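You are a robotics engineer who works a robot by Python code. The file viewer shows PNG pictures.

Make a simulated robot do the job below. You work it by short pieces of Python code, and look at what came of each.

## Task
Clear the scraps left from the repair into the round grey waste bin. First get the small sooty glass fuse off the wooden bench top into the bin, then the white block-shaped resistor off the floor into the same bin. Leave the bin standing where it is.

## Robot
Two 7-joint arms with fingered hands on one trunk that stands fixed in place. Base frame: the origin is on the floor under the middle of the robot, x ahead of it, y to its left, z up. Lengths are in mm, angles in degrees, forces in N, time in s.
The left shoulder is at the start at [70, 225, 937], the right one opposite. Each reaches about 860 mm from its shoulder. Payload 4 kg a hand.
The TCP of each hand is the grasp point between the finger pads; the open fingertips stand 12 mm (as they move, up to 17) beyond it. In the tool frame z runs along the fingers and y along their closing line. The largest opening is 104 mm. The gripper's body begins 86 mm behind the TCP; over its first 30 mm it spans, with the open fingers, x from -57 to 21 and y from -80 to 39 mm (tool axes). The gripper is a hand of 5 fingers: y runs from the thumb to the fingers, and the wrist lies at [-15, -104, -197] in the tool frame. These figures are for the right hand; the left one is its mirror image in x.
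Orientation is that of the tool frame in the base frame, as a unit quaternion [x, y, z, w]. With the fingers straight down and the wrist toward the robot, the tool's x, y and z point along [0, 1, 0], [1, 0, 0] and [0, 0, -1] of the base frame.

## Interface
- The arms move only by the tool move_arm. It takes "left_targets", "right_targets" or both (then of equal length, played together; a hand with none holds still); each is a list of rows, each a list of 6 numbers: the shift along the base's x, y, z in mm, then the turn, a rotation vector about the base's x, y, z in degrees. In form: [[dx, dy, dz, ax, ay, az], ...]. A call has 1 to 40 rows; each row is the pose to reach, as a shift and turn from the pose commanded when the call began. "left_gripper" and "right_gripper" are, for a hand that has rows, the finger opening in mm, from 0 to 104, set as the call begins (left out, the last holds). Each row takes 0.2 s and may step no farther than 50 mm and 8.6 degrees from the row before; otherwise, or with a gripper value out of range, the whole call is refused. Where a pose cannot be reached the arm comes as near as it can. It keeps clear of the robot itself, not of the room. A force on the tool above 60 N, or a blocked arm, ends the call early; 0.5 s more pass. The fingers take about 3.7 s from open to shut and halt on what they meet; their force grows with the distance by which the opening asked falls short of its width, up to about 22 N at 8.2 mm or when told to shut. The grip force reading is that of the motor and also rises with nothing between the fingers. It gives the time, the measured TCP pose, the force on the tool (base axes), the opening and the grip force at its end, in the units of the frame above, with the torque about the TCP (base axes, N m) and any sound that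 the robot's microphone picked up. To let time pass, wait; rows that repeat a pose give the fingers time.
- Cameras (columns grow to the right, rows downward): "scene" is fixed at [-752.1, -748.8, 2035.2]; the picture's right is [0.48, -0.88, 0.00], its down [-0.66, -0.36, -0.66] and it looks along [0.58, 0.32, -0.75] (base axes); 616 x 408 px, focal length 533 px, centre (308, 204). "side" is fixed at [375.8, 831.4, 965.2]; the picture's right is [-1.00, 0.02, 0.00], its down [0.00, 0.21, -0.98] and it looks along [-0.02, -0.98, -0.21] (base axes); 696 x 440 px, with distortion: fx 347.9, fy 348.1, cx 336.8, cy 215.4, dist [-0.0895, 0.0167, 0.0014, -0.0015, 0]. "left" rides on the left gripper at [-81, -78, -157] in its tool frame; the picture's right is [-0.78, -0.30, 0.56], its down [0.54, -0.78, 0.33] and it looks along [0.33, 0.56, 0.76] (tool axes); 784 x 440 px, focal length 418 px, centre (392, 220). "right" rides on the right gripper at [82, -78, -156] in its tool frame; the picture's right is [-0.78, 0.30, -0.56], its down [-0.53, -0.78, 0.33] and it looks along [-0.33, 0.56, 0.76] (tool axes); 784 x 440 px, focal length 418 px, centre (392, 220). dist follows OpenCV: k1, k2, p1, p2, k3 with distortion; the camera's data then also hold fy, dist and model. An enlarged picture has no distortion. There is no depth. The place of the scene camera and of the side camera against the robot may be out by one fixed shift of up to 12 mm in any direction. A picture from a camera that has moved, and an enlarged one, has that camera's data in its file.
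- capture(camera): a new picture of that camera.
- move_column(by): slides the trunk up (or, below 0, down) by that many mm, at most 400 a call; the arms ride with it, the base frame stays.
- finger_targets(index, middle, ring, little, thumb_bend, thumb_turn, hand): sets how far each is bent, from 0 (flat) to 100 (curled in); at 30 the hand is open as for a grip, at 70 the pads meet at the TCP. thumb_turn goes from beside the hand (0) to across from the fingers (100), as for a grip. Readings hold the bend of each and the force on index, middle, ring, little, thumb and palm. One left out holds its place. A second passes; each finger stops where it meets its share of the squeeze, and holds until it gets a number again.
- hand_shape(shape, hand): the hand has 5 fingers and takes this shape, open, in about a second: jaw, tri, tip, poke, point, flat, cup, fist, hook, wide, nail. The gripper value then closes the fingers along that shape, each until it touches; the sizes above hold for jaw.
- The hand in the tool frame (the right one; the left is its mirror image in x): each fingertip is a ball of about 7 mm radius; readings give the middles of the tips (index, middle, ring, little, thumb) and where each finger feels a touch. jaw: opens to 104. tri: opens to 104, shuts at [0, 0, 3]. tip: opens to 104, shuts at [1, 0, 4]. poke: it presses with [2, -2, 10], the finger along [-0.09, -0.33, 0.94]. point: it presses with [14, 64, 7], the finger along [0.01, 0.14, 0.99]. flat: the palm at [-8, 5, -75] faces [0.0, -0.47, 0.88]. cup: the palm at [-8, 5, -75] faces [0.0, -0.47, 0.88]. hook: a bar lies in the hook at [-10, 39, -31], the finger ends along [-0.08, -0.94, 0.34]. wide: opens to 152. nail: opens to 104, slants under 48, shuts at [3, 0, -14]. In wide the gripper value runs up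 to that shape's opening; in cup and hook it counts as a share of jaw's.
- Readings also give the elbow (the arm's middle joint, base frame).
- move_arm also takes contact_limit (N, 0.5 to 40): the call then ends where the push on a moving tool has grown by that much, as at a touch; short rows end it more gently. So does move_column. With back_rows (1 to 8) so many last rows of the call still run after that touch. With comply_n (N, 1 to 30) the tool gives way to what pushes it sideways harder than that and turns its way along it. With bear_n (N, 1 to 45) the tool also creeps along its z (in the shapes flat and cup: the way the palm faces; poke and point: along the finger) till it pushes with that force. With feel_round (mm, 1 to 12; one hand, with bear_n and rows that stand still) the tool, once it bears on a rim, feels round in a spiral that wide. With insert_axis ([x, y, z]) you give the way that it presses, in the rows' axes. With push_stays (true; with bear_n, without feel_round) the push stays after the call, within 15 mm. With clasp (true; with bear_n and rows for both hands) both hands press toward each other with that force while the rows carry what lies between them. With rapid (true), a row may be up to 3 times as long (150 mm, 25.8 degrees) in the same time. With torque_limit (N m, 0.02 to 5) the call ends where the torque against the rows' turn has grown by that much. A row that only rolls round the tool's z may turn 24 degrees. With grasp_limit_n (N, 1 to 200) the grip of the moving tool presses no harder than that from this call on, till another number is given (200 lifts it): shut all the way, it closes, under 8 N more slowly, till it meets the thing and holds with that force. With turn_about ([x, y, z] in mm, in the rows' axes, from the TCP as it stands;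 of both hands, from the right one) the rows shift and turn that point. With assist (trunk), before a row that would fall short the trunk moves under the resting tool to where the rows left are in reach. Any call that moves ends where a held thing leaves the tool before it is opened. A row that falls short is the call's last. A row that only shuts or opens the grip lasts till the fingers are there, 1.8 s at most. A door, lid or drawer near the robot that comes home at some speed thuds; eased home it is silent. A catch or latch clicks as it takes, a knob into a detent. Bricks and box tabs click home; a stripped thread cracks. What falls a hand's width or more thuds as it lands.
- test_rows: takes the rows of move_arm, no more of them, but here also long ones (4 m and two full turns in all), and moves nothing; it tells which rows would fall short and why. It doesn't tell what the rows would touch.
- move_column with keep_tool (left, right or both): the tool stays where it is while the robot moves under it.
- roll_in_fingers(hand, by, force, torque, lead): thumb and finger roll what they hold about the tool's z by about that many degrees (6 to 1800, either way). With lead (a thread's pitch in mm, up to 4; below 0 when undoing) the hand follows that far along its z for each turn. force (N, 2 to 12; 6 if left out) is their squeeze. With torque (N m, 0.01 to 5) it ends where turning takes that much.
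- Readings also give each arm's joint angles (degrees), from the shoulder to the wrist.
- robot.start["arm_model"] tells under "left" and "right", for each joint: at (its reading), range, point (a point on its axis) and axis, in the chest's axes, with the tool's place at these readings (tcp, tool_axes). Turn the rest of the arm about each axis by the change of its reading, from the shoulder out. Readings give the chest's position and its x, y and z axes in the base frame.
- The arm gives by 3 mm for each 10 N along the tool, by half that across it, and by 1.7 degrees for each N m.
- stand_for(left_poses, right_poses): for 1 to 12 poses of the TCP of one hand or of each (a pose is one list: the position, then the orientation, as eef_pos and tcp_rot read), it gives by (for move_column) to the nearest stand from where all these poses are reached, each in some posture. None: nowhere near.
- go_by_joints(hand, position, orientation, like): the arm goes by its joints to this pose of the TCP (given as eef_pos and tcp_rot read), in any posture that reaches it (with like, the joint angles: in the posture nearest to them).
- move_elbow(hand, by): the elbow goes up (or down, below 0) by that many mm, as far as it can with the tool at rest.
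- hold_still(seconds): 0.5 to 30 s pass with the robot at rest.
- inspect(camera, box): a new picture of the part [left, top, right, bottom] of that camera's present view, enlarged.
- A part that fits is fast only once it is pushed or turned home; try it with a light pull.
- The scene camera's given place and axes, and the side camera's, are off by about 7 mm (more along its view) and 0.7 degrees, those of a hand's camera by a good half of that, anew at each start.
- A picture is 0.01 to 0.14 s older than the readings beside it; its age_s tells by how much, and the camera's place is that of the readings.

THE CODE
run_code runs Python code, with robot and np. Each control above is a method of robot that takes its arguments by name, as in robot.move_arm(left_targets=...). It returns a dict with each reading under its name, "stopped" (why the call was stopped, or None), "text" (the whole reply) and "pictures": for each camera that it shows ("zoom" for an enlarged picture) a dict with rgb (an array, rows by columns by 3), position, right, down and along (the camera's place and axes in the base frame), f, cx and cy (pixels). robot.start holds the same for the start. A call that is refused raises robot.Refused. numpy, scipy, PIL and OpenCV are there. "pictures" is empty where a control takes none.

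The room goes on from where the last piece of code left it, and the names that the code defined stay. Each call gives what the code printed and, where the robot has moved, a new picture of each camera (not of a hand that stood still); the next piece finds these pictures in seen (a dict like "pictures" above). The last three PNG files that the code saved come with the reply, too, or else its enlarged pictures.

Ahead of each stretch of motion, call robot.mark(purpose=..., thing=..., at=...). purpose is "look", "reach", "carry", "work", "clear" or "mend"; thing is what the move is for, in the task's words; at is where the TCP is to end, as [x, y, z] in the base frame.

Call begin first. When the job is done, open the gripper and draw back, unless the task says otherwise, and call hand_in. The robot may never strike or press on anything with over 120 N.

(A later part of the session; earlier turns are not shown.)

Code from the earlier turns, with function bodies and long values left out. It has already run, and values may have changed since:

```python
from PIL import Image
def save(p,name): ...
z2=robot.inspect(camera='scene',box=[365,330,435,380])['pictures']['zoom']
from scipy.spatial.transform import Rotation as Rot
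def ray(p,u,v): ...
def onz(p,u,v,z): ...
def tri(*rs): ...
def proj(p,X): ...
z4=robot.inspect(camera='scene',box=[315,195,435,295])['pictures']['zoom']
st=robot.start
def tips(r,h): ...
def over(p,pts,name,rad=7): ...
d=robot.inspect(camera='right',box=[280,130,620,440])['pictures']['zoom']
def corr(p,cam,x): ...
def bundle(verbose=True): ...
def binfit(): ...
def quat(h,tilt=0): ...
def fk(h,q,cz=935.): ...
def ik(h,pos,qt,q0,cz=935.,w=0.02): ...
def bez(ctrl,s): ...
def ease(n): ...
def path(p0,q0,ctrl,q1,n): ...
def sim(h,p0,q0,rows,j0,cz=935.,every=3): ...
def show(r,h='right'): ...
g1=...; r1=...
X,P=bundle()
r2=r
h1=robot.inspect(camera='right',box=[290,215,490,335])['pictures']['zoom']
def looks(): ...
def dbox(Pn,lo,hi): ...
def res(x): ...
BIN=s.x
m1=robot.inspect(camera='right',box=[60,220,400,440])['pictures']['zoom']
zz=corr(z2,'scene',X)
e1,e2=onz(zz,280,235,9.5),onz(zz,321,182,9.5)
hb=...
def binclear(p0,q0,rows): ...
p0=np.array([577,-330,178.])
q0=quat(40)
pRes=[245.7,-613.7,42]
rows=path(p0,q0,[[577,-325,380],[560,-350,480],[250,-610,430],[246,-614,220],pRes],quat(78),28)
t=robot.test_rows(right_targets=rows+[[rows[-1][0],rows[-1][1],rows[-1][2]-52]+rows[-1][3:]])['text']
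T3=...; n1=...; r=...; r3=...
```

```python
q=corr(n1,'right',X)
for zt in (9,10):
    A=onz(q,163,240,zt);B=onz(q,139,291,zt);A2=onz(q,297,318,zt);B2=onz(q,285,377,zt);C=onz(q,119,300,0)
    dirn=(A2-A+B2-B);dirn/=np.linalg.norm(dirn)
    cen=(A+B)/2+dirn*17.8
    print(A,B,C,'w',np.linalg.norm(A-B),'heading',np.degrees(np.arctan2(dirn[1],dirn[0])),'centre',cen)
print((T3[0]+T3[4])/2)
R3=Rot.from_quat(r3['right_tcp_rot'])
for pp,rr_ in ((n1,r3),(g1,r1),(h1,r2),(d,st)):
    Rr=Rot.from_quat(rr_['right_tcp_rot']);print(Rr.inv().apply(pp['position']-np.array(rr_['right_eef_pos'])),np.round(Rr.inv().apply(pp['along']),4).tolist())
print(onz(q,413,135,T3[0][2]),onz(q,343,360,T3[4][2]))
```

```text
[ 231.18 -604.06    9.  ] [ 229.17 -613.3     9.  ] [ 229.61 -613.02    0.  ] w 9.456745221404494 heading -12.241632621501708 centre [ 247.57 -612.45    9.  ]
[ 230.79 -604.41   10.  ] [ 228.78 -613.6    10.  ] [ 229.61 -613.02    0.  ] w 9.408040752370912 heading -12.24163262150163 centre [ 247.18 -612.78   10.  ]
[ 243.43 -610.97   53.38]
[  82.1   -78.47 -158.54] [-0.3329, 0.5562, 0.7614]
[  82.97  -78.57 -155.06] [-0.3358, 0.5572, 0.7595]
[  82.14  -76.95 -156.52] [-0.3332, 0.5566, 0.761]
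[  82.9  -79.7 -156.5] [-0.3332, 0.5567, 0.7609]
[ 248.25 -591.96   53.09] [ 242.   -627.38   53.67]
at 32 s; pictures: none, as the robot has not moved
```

```python
rows=[[3.4*min(1,s*1.6),-2.2*min(1,s*1.6),-44*s,0,0,0] for s in (0.15,0.42,0.7,0.9,1.0)]
r=robot.move_arm(right_targets=rows); show(r)
save(robot.inspect(camera='right',box=[290,215,490,335])['pictures']['zoom'],'g1.png')
if max(r['right_finger forces'])<1:
    r=robot.move_arm(right_targets=[[0,0,0,0,0,0]]*7,bear_n=3); show(r)
    ff=r['right_finger forces']
    if (r['right_wrist_force'][2]>1.8 or ff[0]+ff[4]>1.2) and r['right_eef_pos'][2]<-4:
        r=robot.move_arm(right_targets=[[0,0,0,0,0,0]]*3,right_gripper=0,grasp_limit_n=5,bear_n=3); show(r)
def looks2():
    save(robot.inspect(camera='right',box=[290,215,490,335])['pictures']['zoom'],'g2.png')
    save(robot.inspect(camera='side',box=[320,320,400,370])['pictures']['zoom'],'g3.png')
looks2()
```

```text
stopped None
  t 33.8
  right_eef_pos [247.9, -615.5, -3.8]
  right_tcp_rot [0.105, 0.995, -0.001, 0.004]
  right_wrist_force [-0.1, 0.4, -0.4]
  right_moment [0.02, 0.03, -0.02]
  right_grip_width 21.4
  right_finger_force 0.0
  right_bend [72.0, 93.0, 95.0, 96.0, 50.0, 100.0]
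  right_finger forces [0.0, 0.0, 0.0, 0.0, 0.0, 0.0]
  right_fingertips [[2.8, 17.9, -13.8], [-7.6, -3.7, -47.4], [-24.6, -7.0, -56.2], [-36.9, -8.7, -62.2], [3.6, -18.4, -14.4]]
  right_joint angles [-7.6, 55.1, 12.6, 42.8, 92.2, -91.0, -131.9]
  right_elbow [65.4, -498.3, 322.7]
  chest position [0.7, 0.6, 507.9]
  + right joints allow a turn about the tool's z of [130.0, -60.0]
stopped None
  t 35.3
  right_eef_pos [248.6, -615.6, -7.8]
  right_tcp_rot [0.105, 0.994, 0.0, 0.002]
  right_wrist_force [-0.5, 0.6, 4.2]
  right_moment [0.0, -0.02, 0.0]
  right_grip_width 21.5
  right_finger_force 0.1
  right_bend [72.0, 93.0, 95.0, 96.0, 50.0, 100.0]
  right_finger forces [3.5, 0.0, 0.0, 0.1, 0.0, 0.1]
  right_fingertips [[3.0, 17.9, -13.8], [-7.6, -3.7, -47.4], [-24.6, -7.0, -56.2], [-36.9, -8.7, -62.2], [3.6, -18.4, -14.4]]
  right_joint angles [-6.7, 54.8, 12.0, 41.6, 91.8, -90.9, -132.5]
  right_elbow [67.1, -496.0, 318.5]
  chest position [0.7, 0.8, 507.9]
  + left_mean force [0.0, 0.26, -0.15]
  + right_mean force [-0.13, 0.44, 1.26]
  + right_touch [[6.4, 13.8, -7.3], None, None, None, None]
  + right joints allow a turn about the tool's z of [130.0, -50.0]
stopped None
  t 37.4
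  right_eef_pos [248.7, -615.8, -7.3]
  right_tcp_rot [0.105, 0.994, -0.001, 0.004]
  right_wrist_force [0.5, 1.1, 2.7]
  right_moment [0.06, -0.01, -0.03]
  right_grip_width 5.7
  right_finger_force 5.7
  right_bend [75.0, 98.0, 100.0, 100.0, 50.0, 100.0]
  right_finger forces [6.8, 0.0, 0.0, 0.1, 4.4, 0.1]
  right_fingertips [[5.0, 9.1, -14.7], [-8.5, -2.8, -54.3], [-25.5, -6.1, -63.9], [-36.2, -6.0, -68.5], [2.7, -12.3, -14.7]]
  right_joint angles [-6.8, 54.8, 12.2, 41.8, 91.8, -90.9, -132.5]
  right_elbow [69.0, -495.0, 320.6]
  chest position [0.7, 0.8, 507.9]
  + left_mean force [0.09, 0.11, -0.32]
  + right_mean force [1.09, 1.23, 2.86]
  + right_touch [[3.8, 7.1, -10.1], None, None, None, [2.5, -5.5, -13.2]]
  + right joints allow a turn about the tool's z of [130.0, -50.0]
at 37 s; pictures: scene, right, side, g1.png, g2.png, g3.png
```

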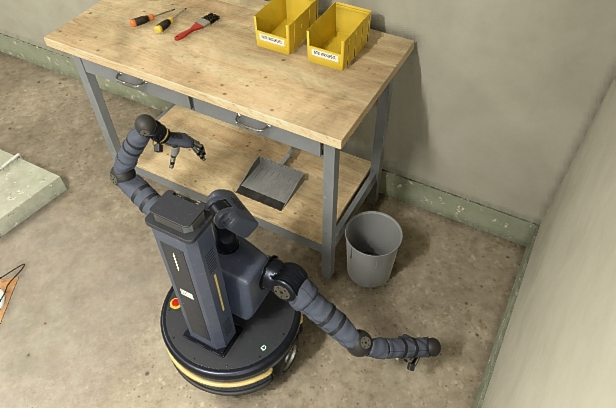

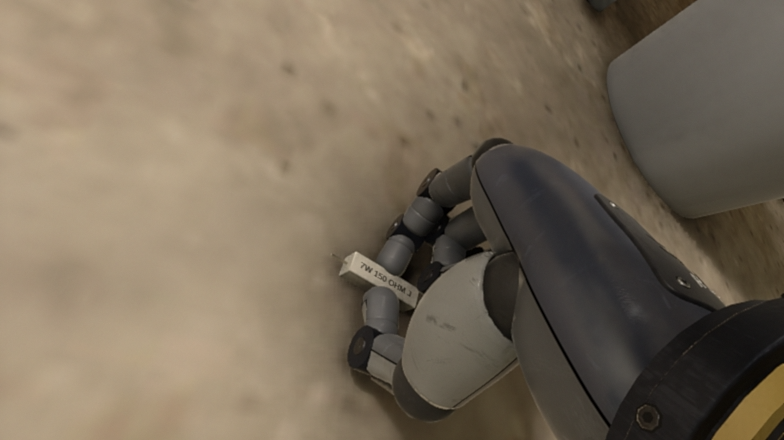

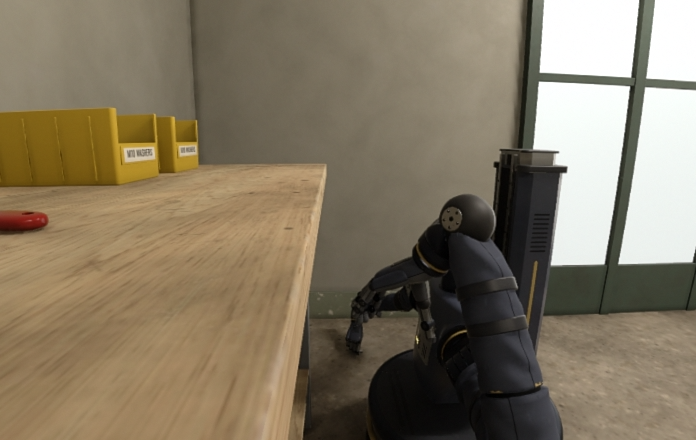

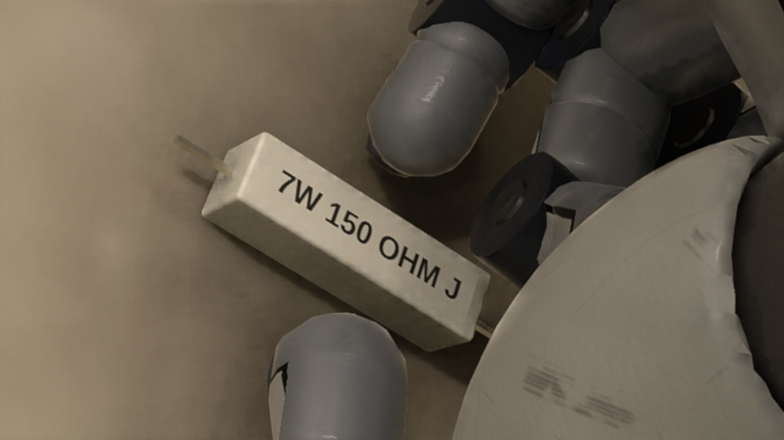

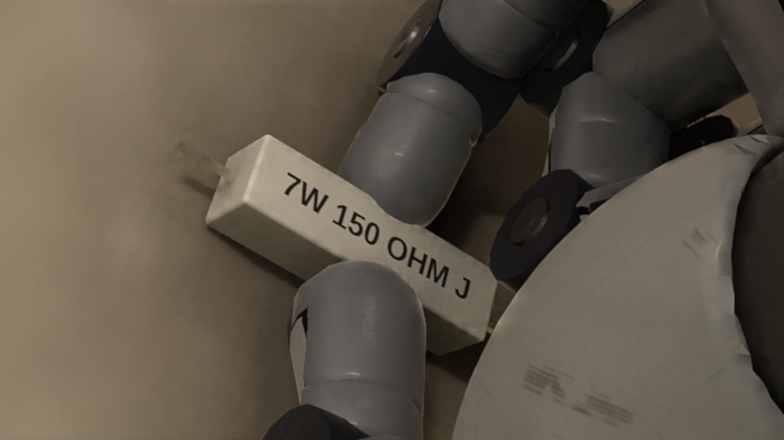

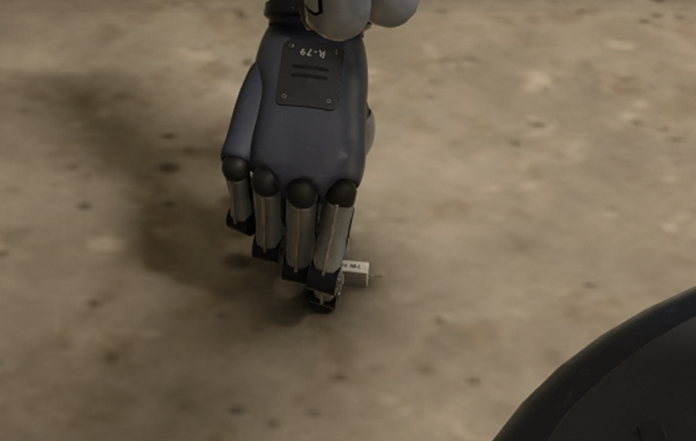

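```python
robot.mark(purpose='carry',thing='white block-shaped resistor',at=[570,-328,182])
r=robot.move_arm(right_targets=[[0,0,z,0,0,0] for z in (6,14,22)]); show(r)
looks2()
print('fuse in bin at',onz(corr(m1,'right',X),580,283,8))
p0=np.array([249,-615.9,14.5]);q0=quat(78)
for h in (40,55):
    rows=path(p0,q0,[[249,-616,200],[255,-610,430],[555,-350,490],[570,-322,380],[570,-326,182]],quat(h),30)
    print(binclear(p0,q0,rows))
    j=sim('right',p0,q0,rows,r['right_joint angles'],506,every=5)
    print(robot.test_rows(right_targets=rows)['text'])
```

```text
stopped None
  t 38.4
  right_eef_pos [247.7, -615.6, 12.3]
  right_tcp_rot [0.105, 0.995, -0.001, 0.002]
  right_wrist_force [-0.8, 0.4, 0.4]
  right_moment [-0.04, -0.03, -0.03]
  right_grip_width 5.2
  right_finger_force 4.9
  right_bend [75.0, 99.0, 100.0, 100.0, 50.0, 100.0]
  right_finger forces [4.0, 0.1, 0.0, 0.1, 4.0, 0.0]
  right_fingertips [[5.0, 8.8, -13.0], [-7.9, -2.8, -56.5], [-25.0, -6.0, -63.6], [-37.1, -5.6, -69.0], [2.7, -12.3, -14.7]]
  right_joint angles [-11.8, 56.1, 15.7, 47.7, 93.6, -91.6, -129.0]
  right_elbow [54.3, -502.8, 325.9]
  chest position [0.7, 0.7, 507.8]
  + right_touch [[2.3, 4.2, -13.0], None, None, None, [3.6, -6.1, -14.3]]
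  + right joints allow a turn about the tool's z of [130.0, -60.0]
fuse in bin at [ 617.14 -371.      8.  ]
max step 39.8 1.7
[250, 249, 247, 244, 240, 234, 228, 219, 205, 187, 168, 151, 138, 129, 126, 129, 132, 129, 122, 110, 93, 74, 56, 40, 33, 33, 32, 30, 29, 26]
0 [ -14.   57.   17.   50.   94.  -92. -127.] 0.0 el [  47. -505.  332.] wr [ 241. -721.  222.] tcp [ 249. -616.   25.]
5 [ -31.   60.   40.   70.   99.  -98. -109.] 0.0 el [   2. -517.  366.] wr [ 239. -715.  334.] tcp [ 255. -611.  136.]
10 [ -33.   66.   56.   88.  107. -104.  -77.] 0.0 el [  15. -533.  400.] wr [ 281. -664.  495.] tcp [ 310. -562.  298.]
15 [-33.  90.  47.  95. 120. -81. -51.] 0.0 el [  89. -555.  511.] wr [ 390. -548.  591.] tcp [ 434. -452.  393.]
20 [-49. 112.  45.  93. 127. -52. -39.] 0.0 el [ 182. -525.  586.] wr [ 481. -445.  555.] tcp [ 538. -356.  358.]
25 [-64. 120.  42.  92. 125. -32. -34.] 0.0 el [ 235. -504.  570.] wr [ 502. -409.  444.] tcp [ 568. -327.  247.]
29 [-66. 128.  28.  90. 148. -17. -52.] 0.0 el [ 271. -478.  576.] wr [ 500. -405.  379.] tcp [ 570. -326.  182.]
every row is in reach
right fingertips at the last pose, as now bent (base frame): [[574.0, -316.0, 195.0], [572.0, -333.0, 239.0], [581.0, -348.0, 246.0], [589.0, -357.0, 251.0], [558.0, -331.0, 197.0]]
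max step 39.8 1.1
[250, 248, 247, 244, 239, 233, 227, 217, 203, 185, 165, 148, 134, 126, 124, 128, 132, 129, 122, 109, 93, 75, 57, 42, 35, 35, 34, 32, 31, 28]
0 [ -14.   57.   17.   50.   94.  -92. -127.] 0.0 el [  48. -505.  332.] wr [ 241. -721.  222.] tcp [ 249. -616.   25.]
5 [ -31.   60.   39.   70.  100.  -99. -110.] 0.0 el [   5. -518.  368.] wr [ 242. -716.  334.] tcp [ 255. -611.  136.]
10 [ -32.   68.   54.   87.  108. -106.  -81.] 0.0 el [  22. -536.  406.] wr [ 289. -666.  495.] tcp [ 310. -562.  298.]
15 [-33.  93.  45.  91. 125. -83. -60.] 0.0 el [ 100. -553.  526.] wr [ 404. -553.  591.] tcp [ 434. -452.  393.]
20 [-51. 115.  45.  88. 136. -58. -56.] 0.0 el [ 197. -518.  591.] wr [ 499. -454.  555.] tcp [ 538. -356.  358.]
25 [-66. 123.  42.  85. 142. -40. -60.] 0.0 el [ 249. -495.  570.] wr [ 523. -422.  444.] tcp [ 568. -327.  247.]
29 [-66. 131.  27.  85. 164. -27. -77.] 5.0 el [ 282. -467.  581.] wr [ 517. -413.  385.] tcp [ 567. -326.  186.]
every row is in reach
right fingertips at the last pose, as now bent (base frame): [[571.0, -316.0, 195.0], [574.0, -332.0, 239.0], [586.0, -344.0, 246.0], [596.0, -351.0, 251.0], [560.0, -333.0, 197.0]]
at 38 s; pictures: scene, right, side, g2.png, g3.png
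```

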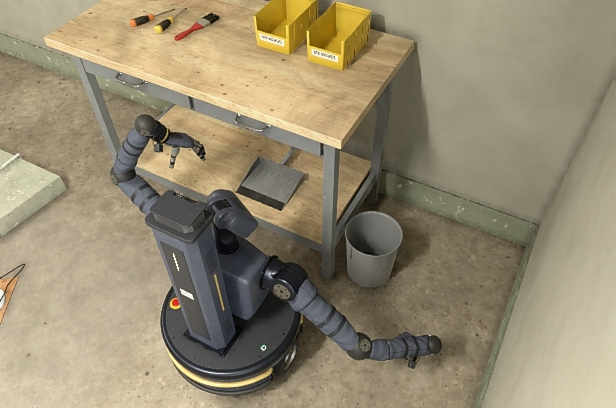

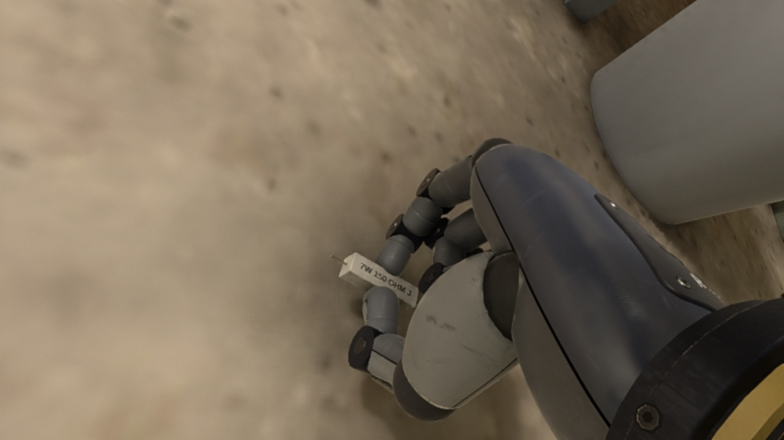

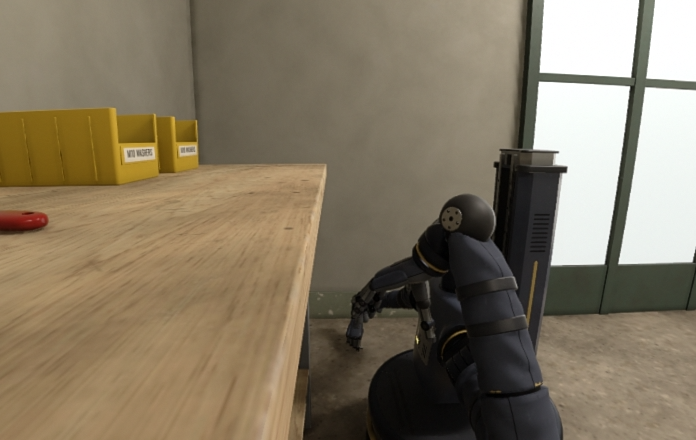

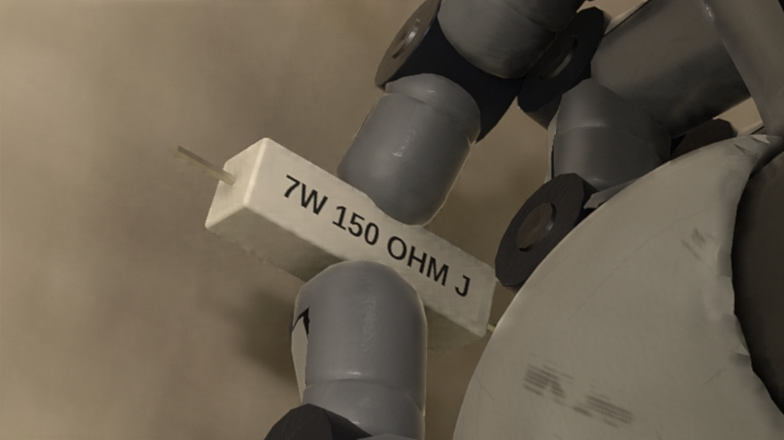

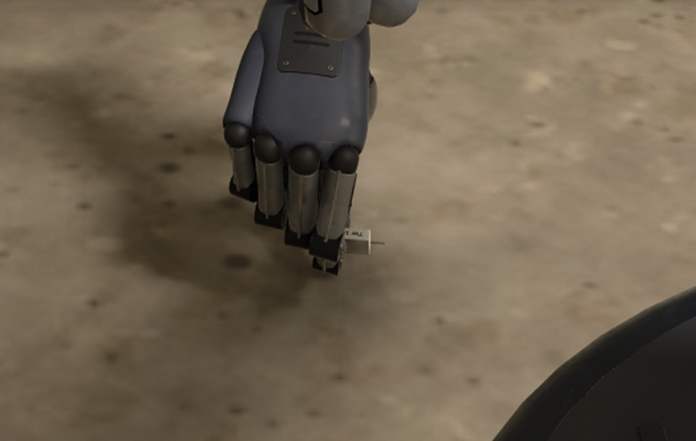

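```python
rows=path(p0,q0,[[249,-616,200],[255,-610,430],[555,-350,490],[572,-322,380],[572,-326,184]],quat(45),30)
t=robot.test_rows(right_targets=rows)['text'];print(t,min(binclear(p0,q0,rows)))
if 'short' not in t:
    r=robot.move_arm(right_targets=rows); show(r)
```

```text
max step 39.9 1.5
every row is in reach
right fingertips at the last pose, as now bent (base frame): [[575.0, -316.0, 197.0], [575.0, -333.0, 241.0], [585.0, -347.0, 248.0], [593.0, -356.0, 253.0], [561.0, -332.0, 199.0]] 27
stopped None
  t 44.7
  right_eef_pos [571.3, -325.4, 182.5]
  right_tcp_rot [0.381, 0.925, -0.001, -0.003]
  right_wrist_force [0.0, -0.4, 0.7]
  right_moment [0.01, 0.05, -0.01]
  right_grip_width 5.1
  right_finger_force 5.0
  right_bend [75.0, 99.0, 100.0, 100.0, 50.0, 100.0]
  right_finger forces [4.0, 0.0, 0.1, 0.0, 4.0, 0.0]
  right_fingertips [[5.0, 8.8, -13.0], [-7.9, -2.8, -56.5], [-24.9, -4.8, -63.1], [-37.1, -5.6, -69.0], [2.7, -12.3, -14.7]]
  right_joint angles [-66.6, 129.6, 28.0, 86.6, 158.3, -21.5, -64.6]
  right_elbow [278.2, -473.0, 576.3]
  chest position [0.9, 0.2, 507.3]
  + right_touch [[3.1, 3.2, -13.4], None, None, None, [3.2, -5.6, -13.7]]
  + right joints allow a turn about the tool's z of [30.0, 0.0]
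at 45 s; pictures: scene, right, side
```

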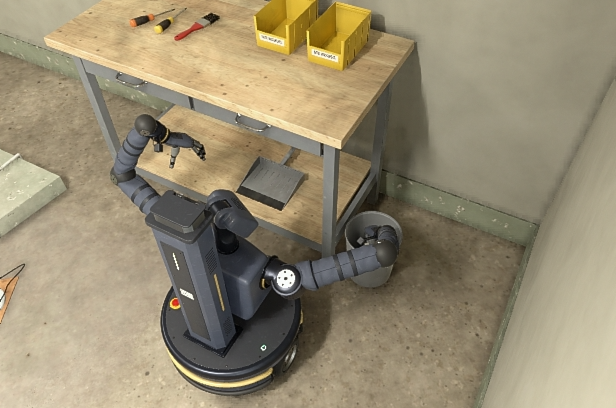

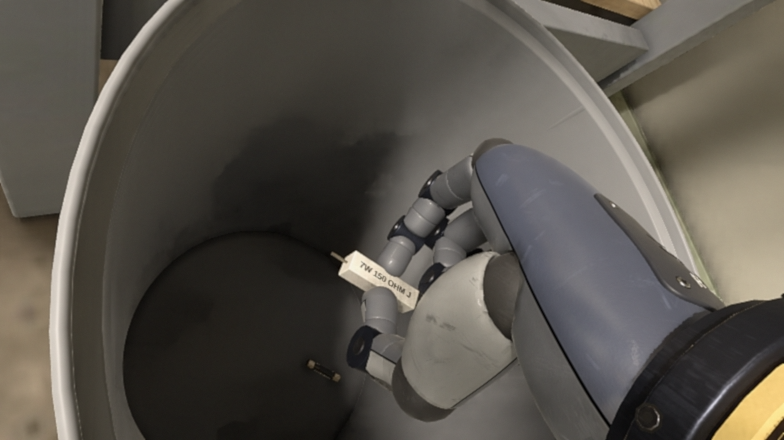

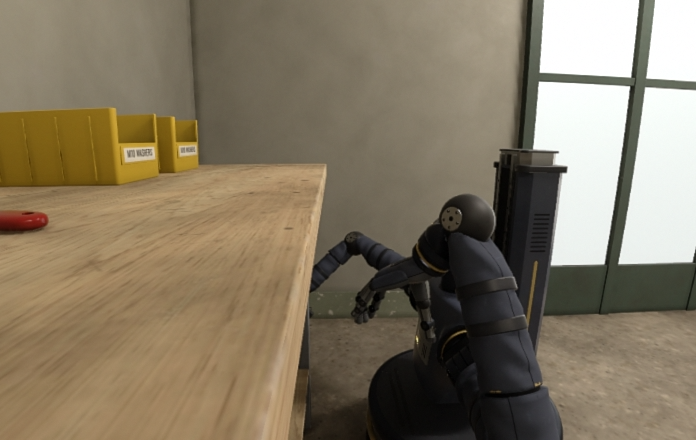

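```python
robot.mark(purpose='clear',thing='white block-shaped resistor',at=[530,-370,450])
r=robot.move_arm(right_targets=[[0,0,0,0,0,0]],right_gripper=28); show(r)
save(robot.capture(camera='right')['pictures']['right'],'g1.png')
p0=np.array([572,-326,184.]);q0=quat(45)
rows=path(p0,q0,[[572,-324,330],[572,-330,420],[530,-370,450]],quat(45),12)
t=robot.test_rows(right_targets=rows)['text'];print(t,binclear(p0,q0,rows))
if 'short' not in t and max(r['right_finger forces'])<0.5:
    r=robot.move_arm(right_targets=rows,right_gripper=90); show(r)
    save(robot.inspect(camera='right',box=[60,180,400,420])['pictures']['zoom'],'g2.png')
    zb=robot.inspect(camera='scene',box=[315,195,435,295])['pictures']['zoom']
    Image.fromarray(np.hstack([z4['rgb'],zb['rgb']]).astype(np.uint8)).save('g3.png')
```

```text
stopped None
  t 46.2
  right_eef_pos [571.1, -325.2, 182.8]
  right_tcp_rot [0.381, 0.925, 0.0, -0.002]
  right_wrist_force [0.6, 0.1, 0.5]
  right_moment [0.01, 0.01, 0.0]
  right_grip_width 28.2
  right_finger_force 0.0
  right_bend [71.0, 93.0, 96.0, 97.0, 50.0, 100.0]
  right_finger forces [0.1, 0.0, 0.0, 0.0, 0.1, 0.1]
  right_fingertips [[2.3, 21.3, -13.2], [-8.8, -4.2, -47.7], [-25.2, -6.6, -57.1], [-35.9, -8.8, -63.3], [2.2, -22.5, -14.6]]
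  right_joint angles [-66.6, 129.6, 28.0, 86.7, 158.1, -21.5, -64.4]
  right_elbow [278.2, -473.0, 576.3]
  chest position [0.9, 0.2, 507.2]
  + left_mean force [0.03, -0.17, -0.02]
  + right_mean force [0.15, 0.19, -0.09]
  + right joints allow a turn about the tool's z of [30.0, 0.0]
  + heard thud
max step 35.4 0.0
every row is in reach
right fingertips at the last pose, as now bent (base frame): [[543.0, -353.0, 463.0], [533.0, -378.0, 498.0], [543.0, -391.0, 507.0], [549.0, -400.0, 513.0], [512.0, -383.0, 465.0]] [31, 33, 36, 45, 71, 100, 126, 147, 163, 175, 182, 185]
stopped None
  t 49.0
  right_eef_pos [529.1, -370.4, 448.3]
  right_tcp_rot [0.382, 0.924, 0.0, 0.0]
  right_wrist_force [0.4, -0.3, -0.2]
  right_moment [0.03, 0.02, 0.0]
  right_grip_width 89.4
  right_finger_force 0.0
  right_bend [35.0, 93.0, 95.0, 96.0, 36.0, 98.0]
  right_finger forces [0.1, 0.0, 0.0, 0.1, 0.0, 0.1]
  right_fingertips [[0.1, 52.0, 4.5], [-8.6, -3.9, -46.9], [-25.0, -7.6, -56.2], [-36.7, -7.5, -61.8], [0.0, -52.5, 3.0]]
  right_joint angles [-25.8, 119.2, 26.4, 90.6, 138.5, -56.9, -39.2]
  right_elbow [160.0, -512.3, 650.9]
  chest position [0.9, 0.2, 506.8]
  + right joints allow a turn about the tool's z of [170.0, -90.0]
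at 49 s; pictures: scene, right, side, g1.png, g2.png, g3.png
```

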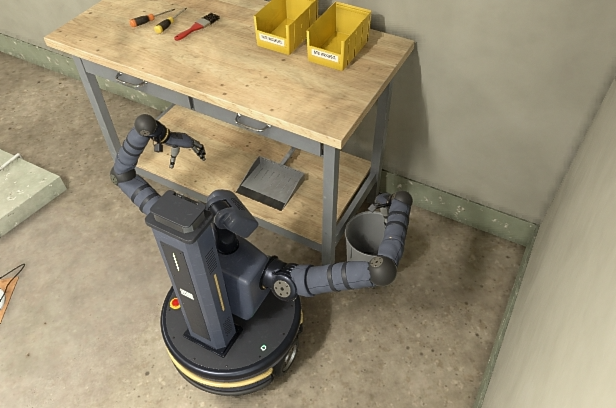

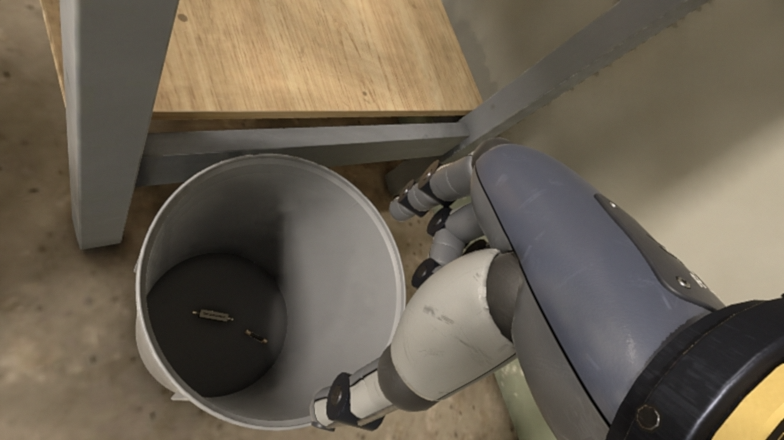

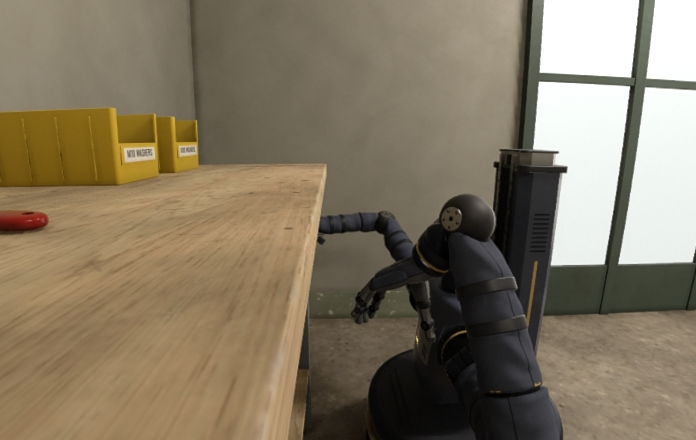

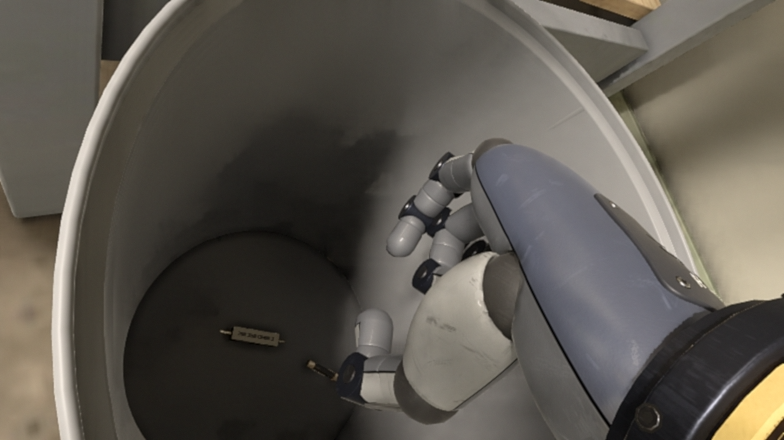

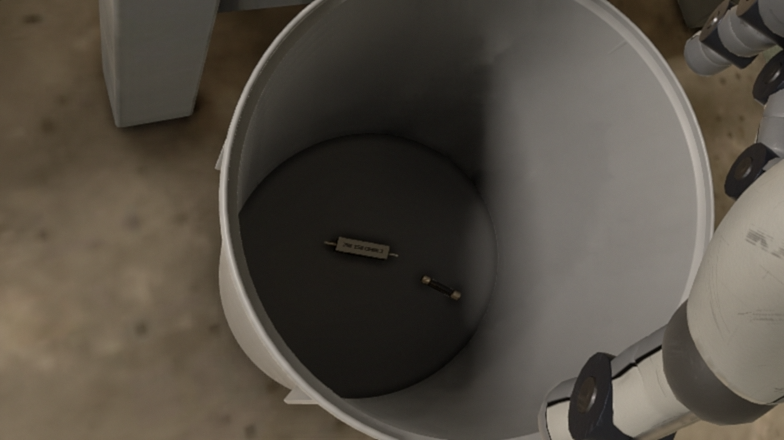

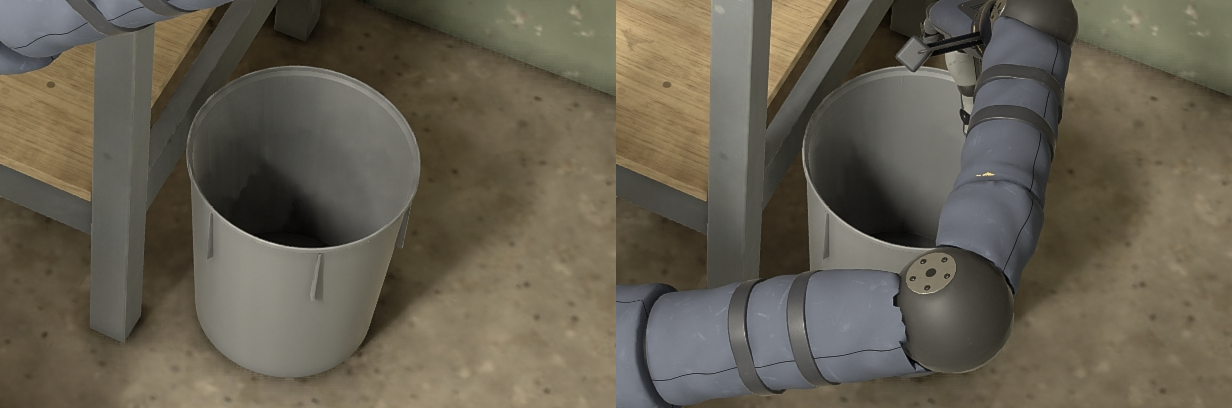

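Request:
hand_in()

```text
Handed in.
```

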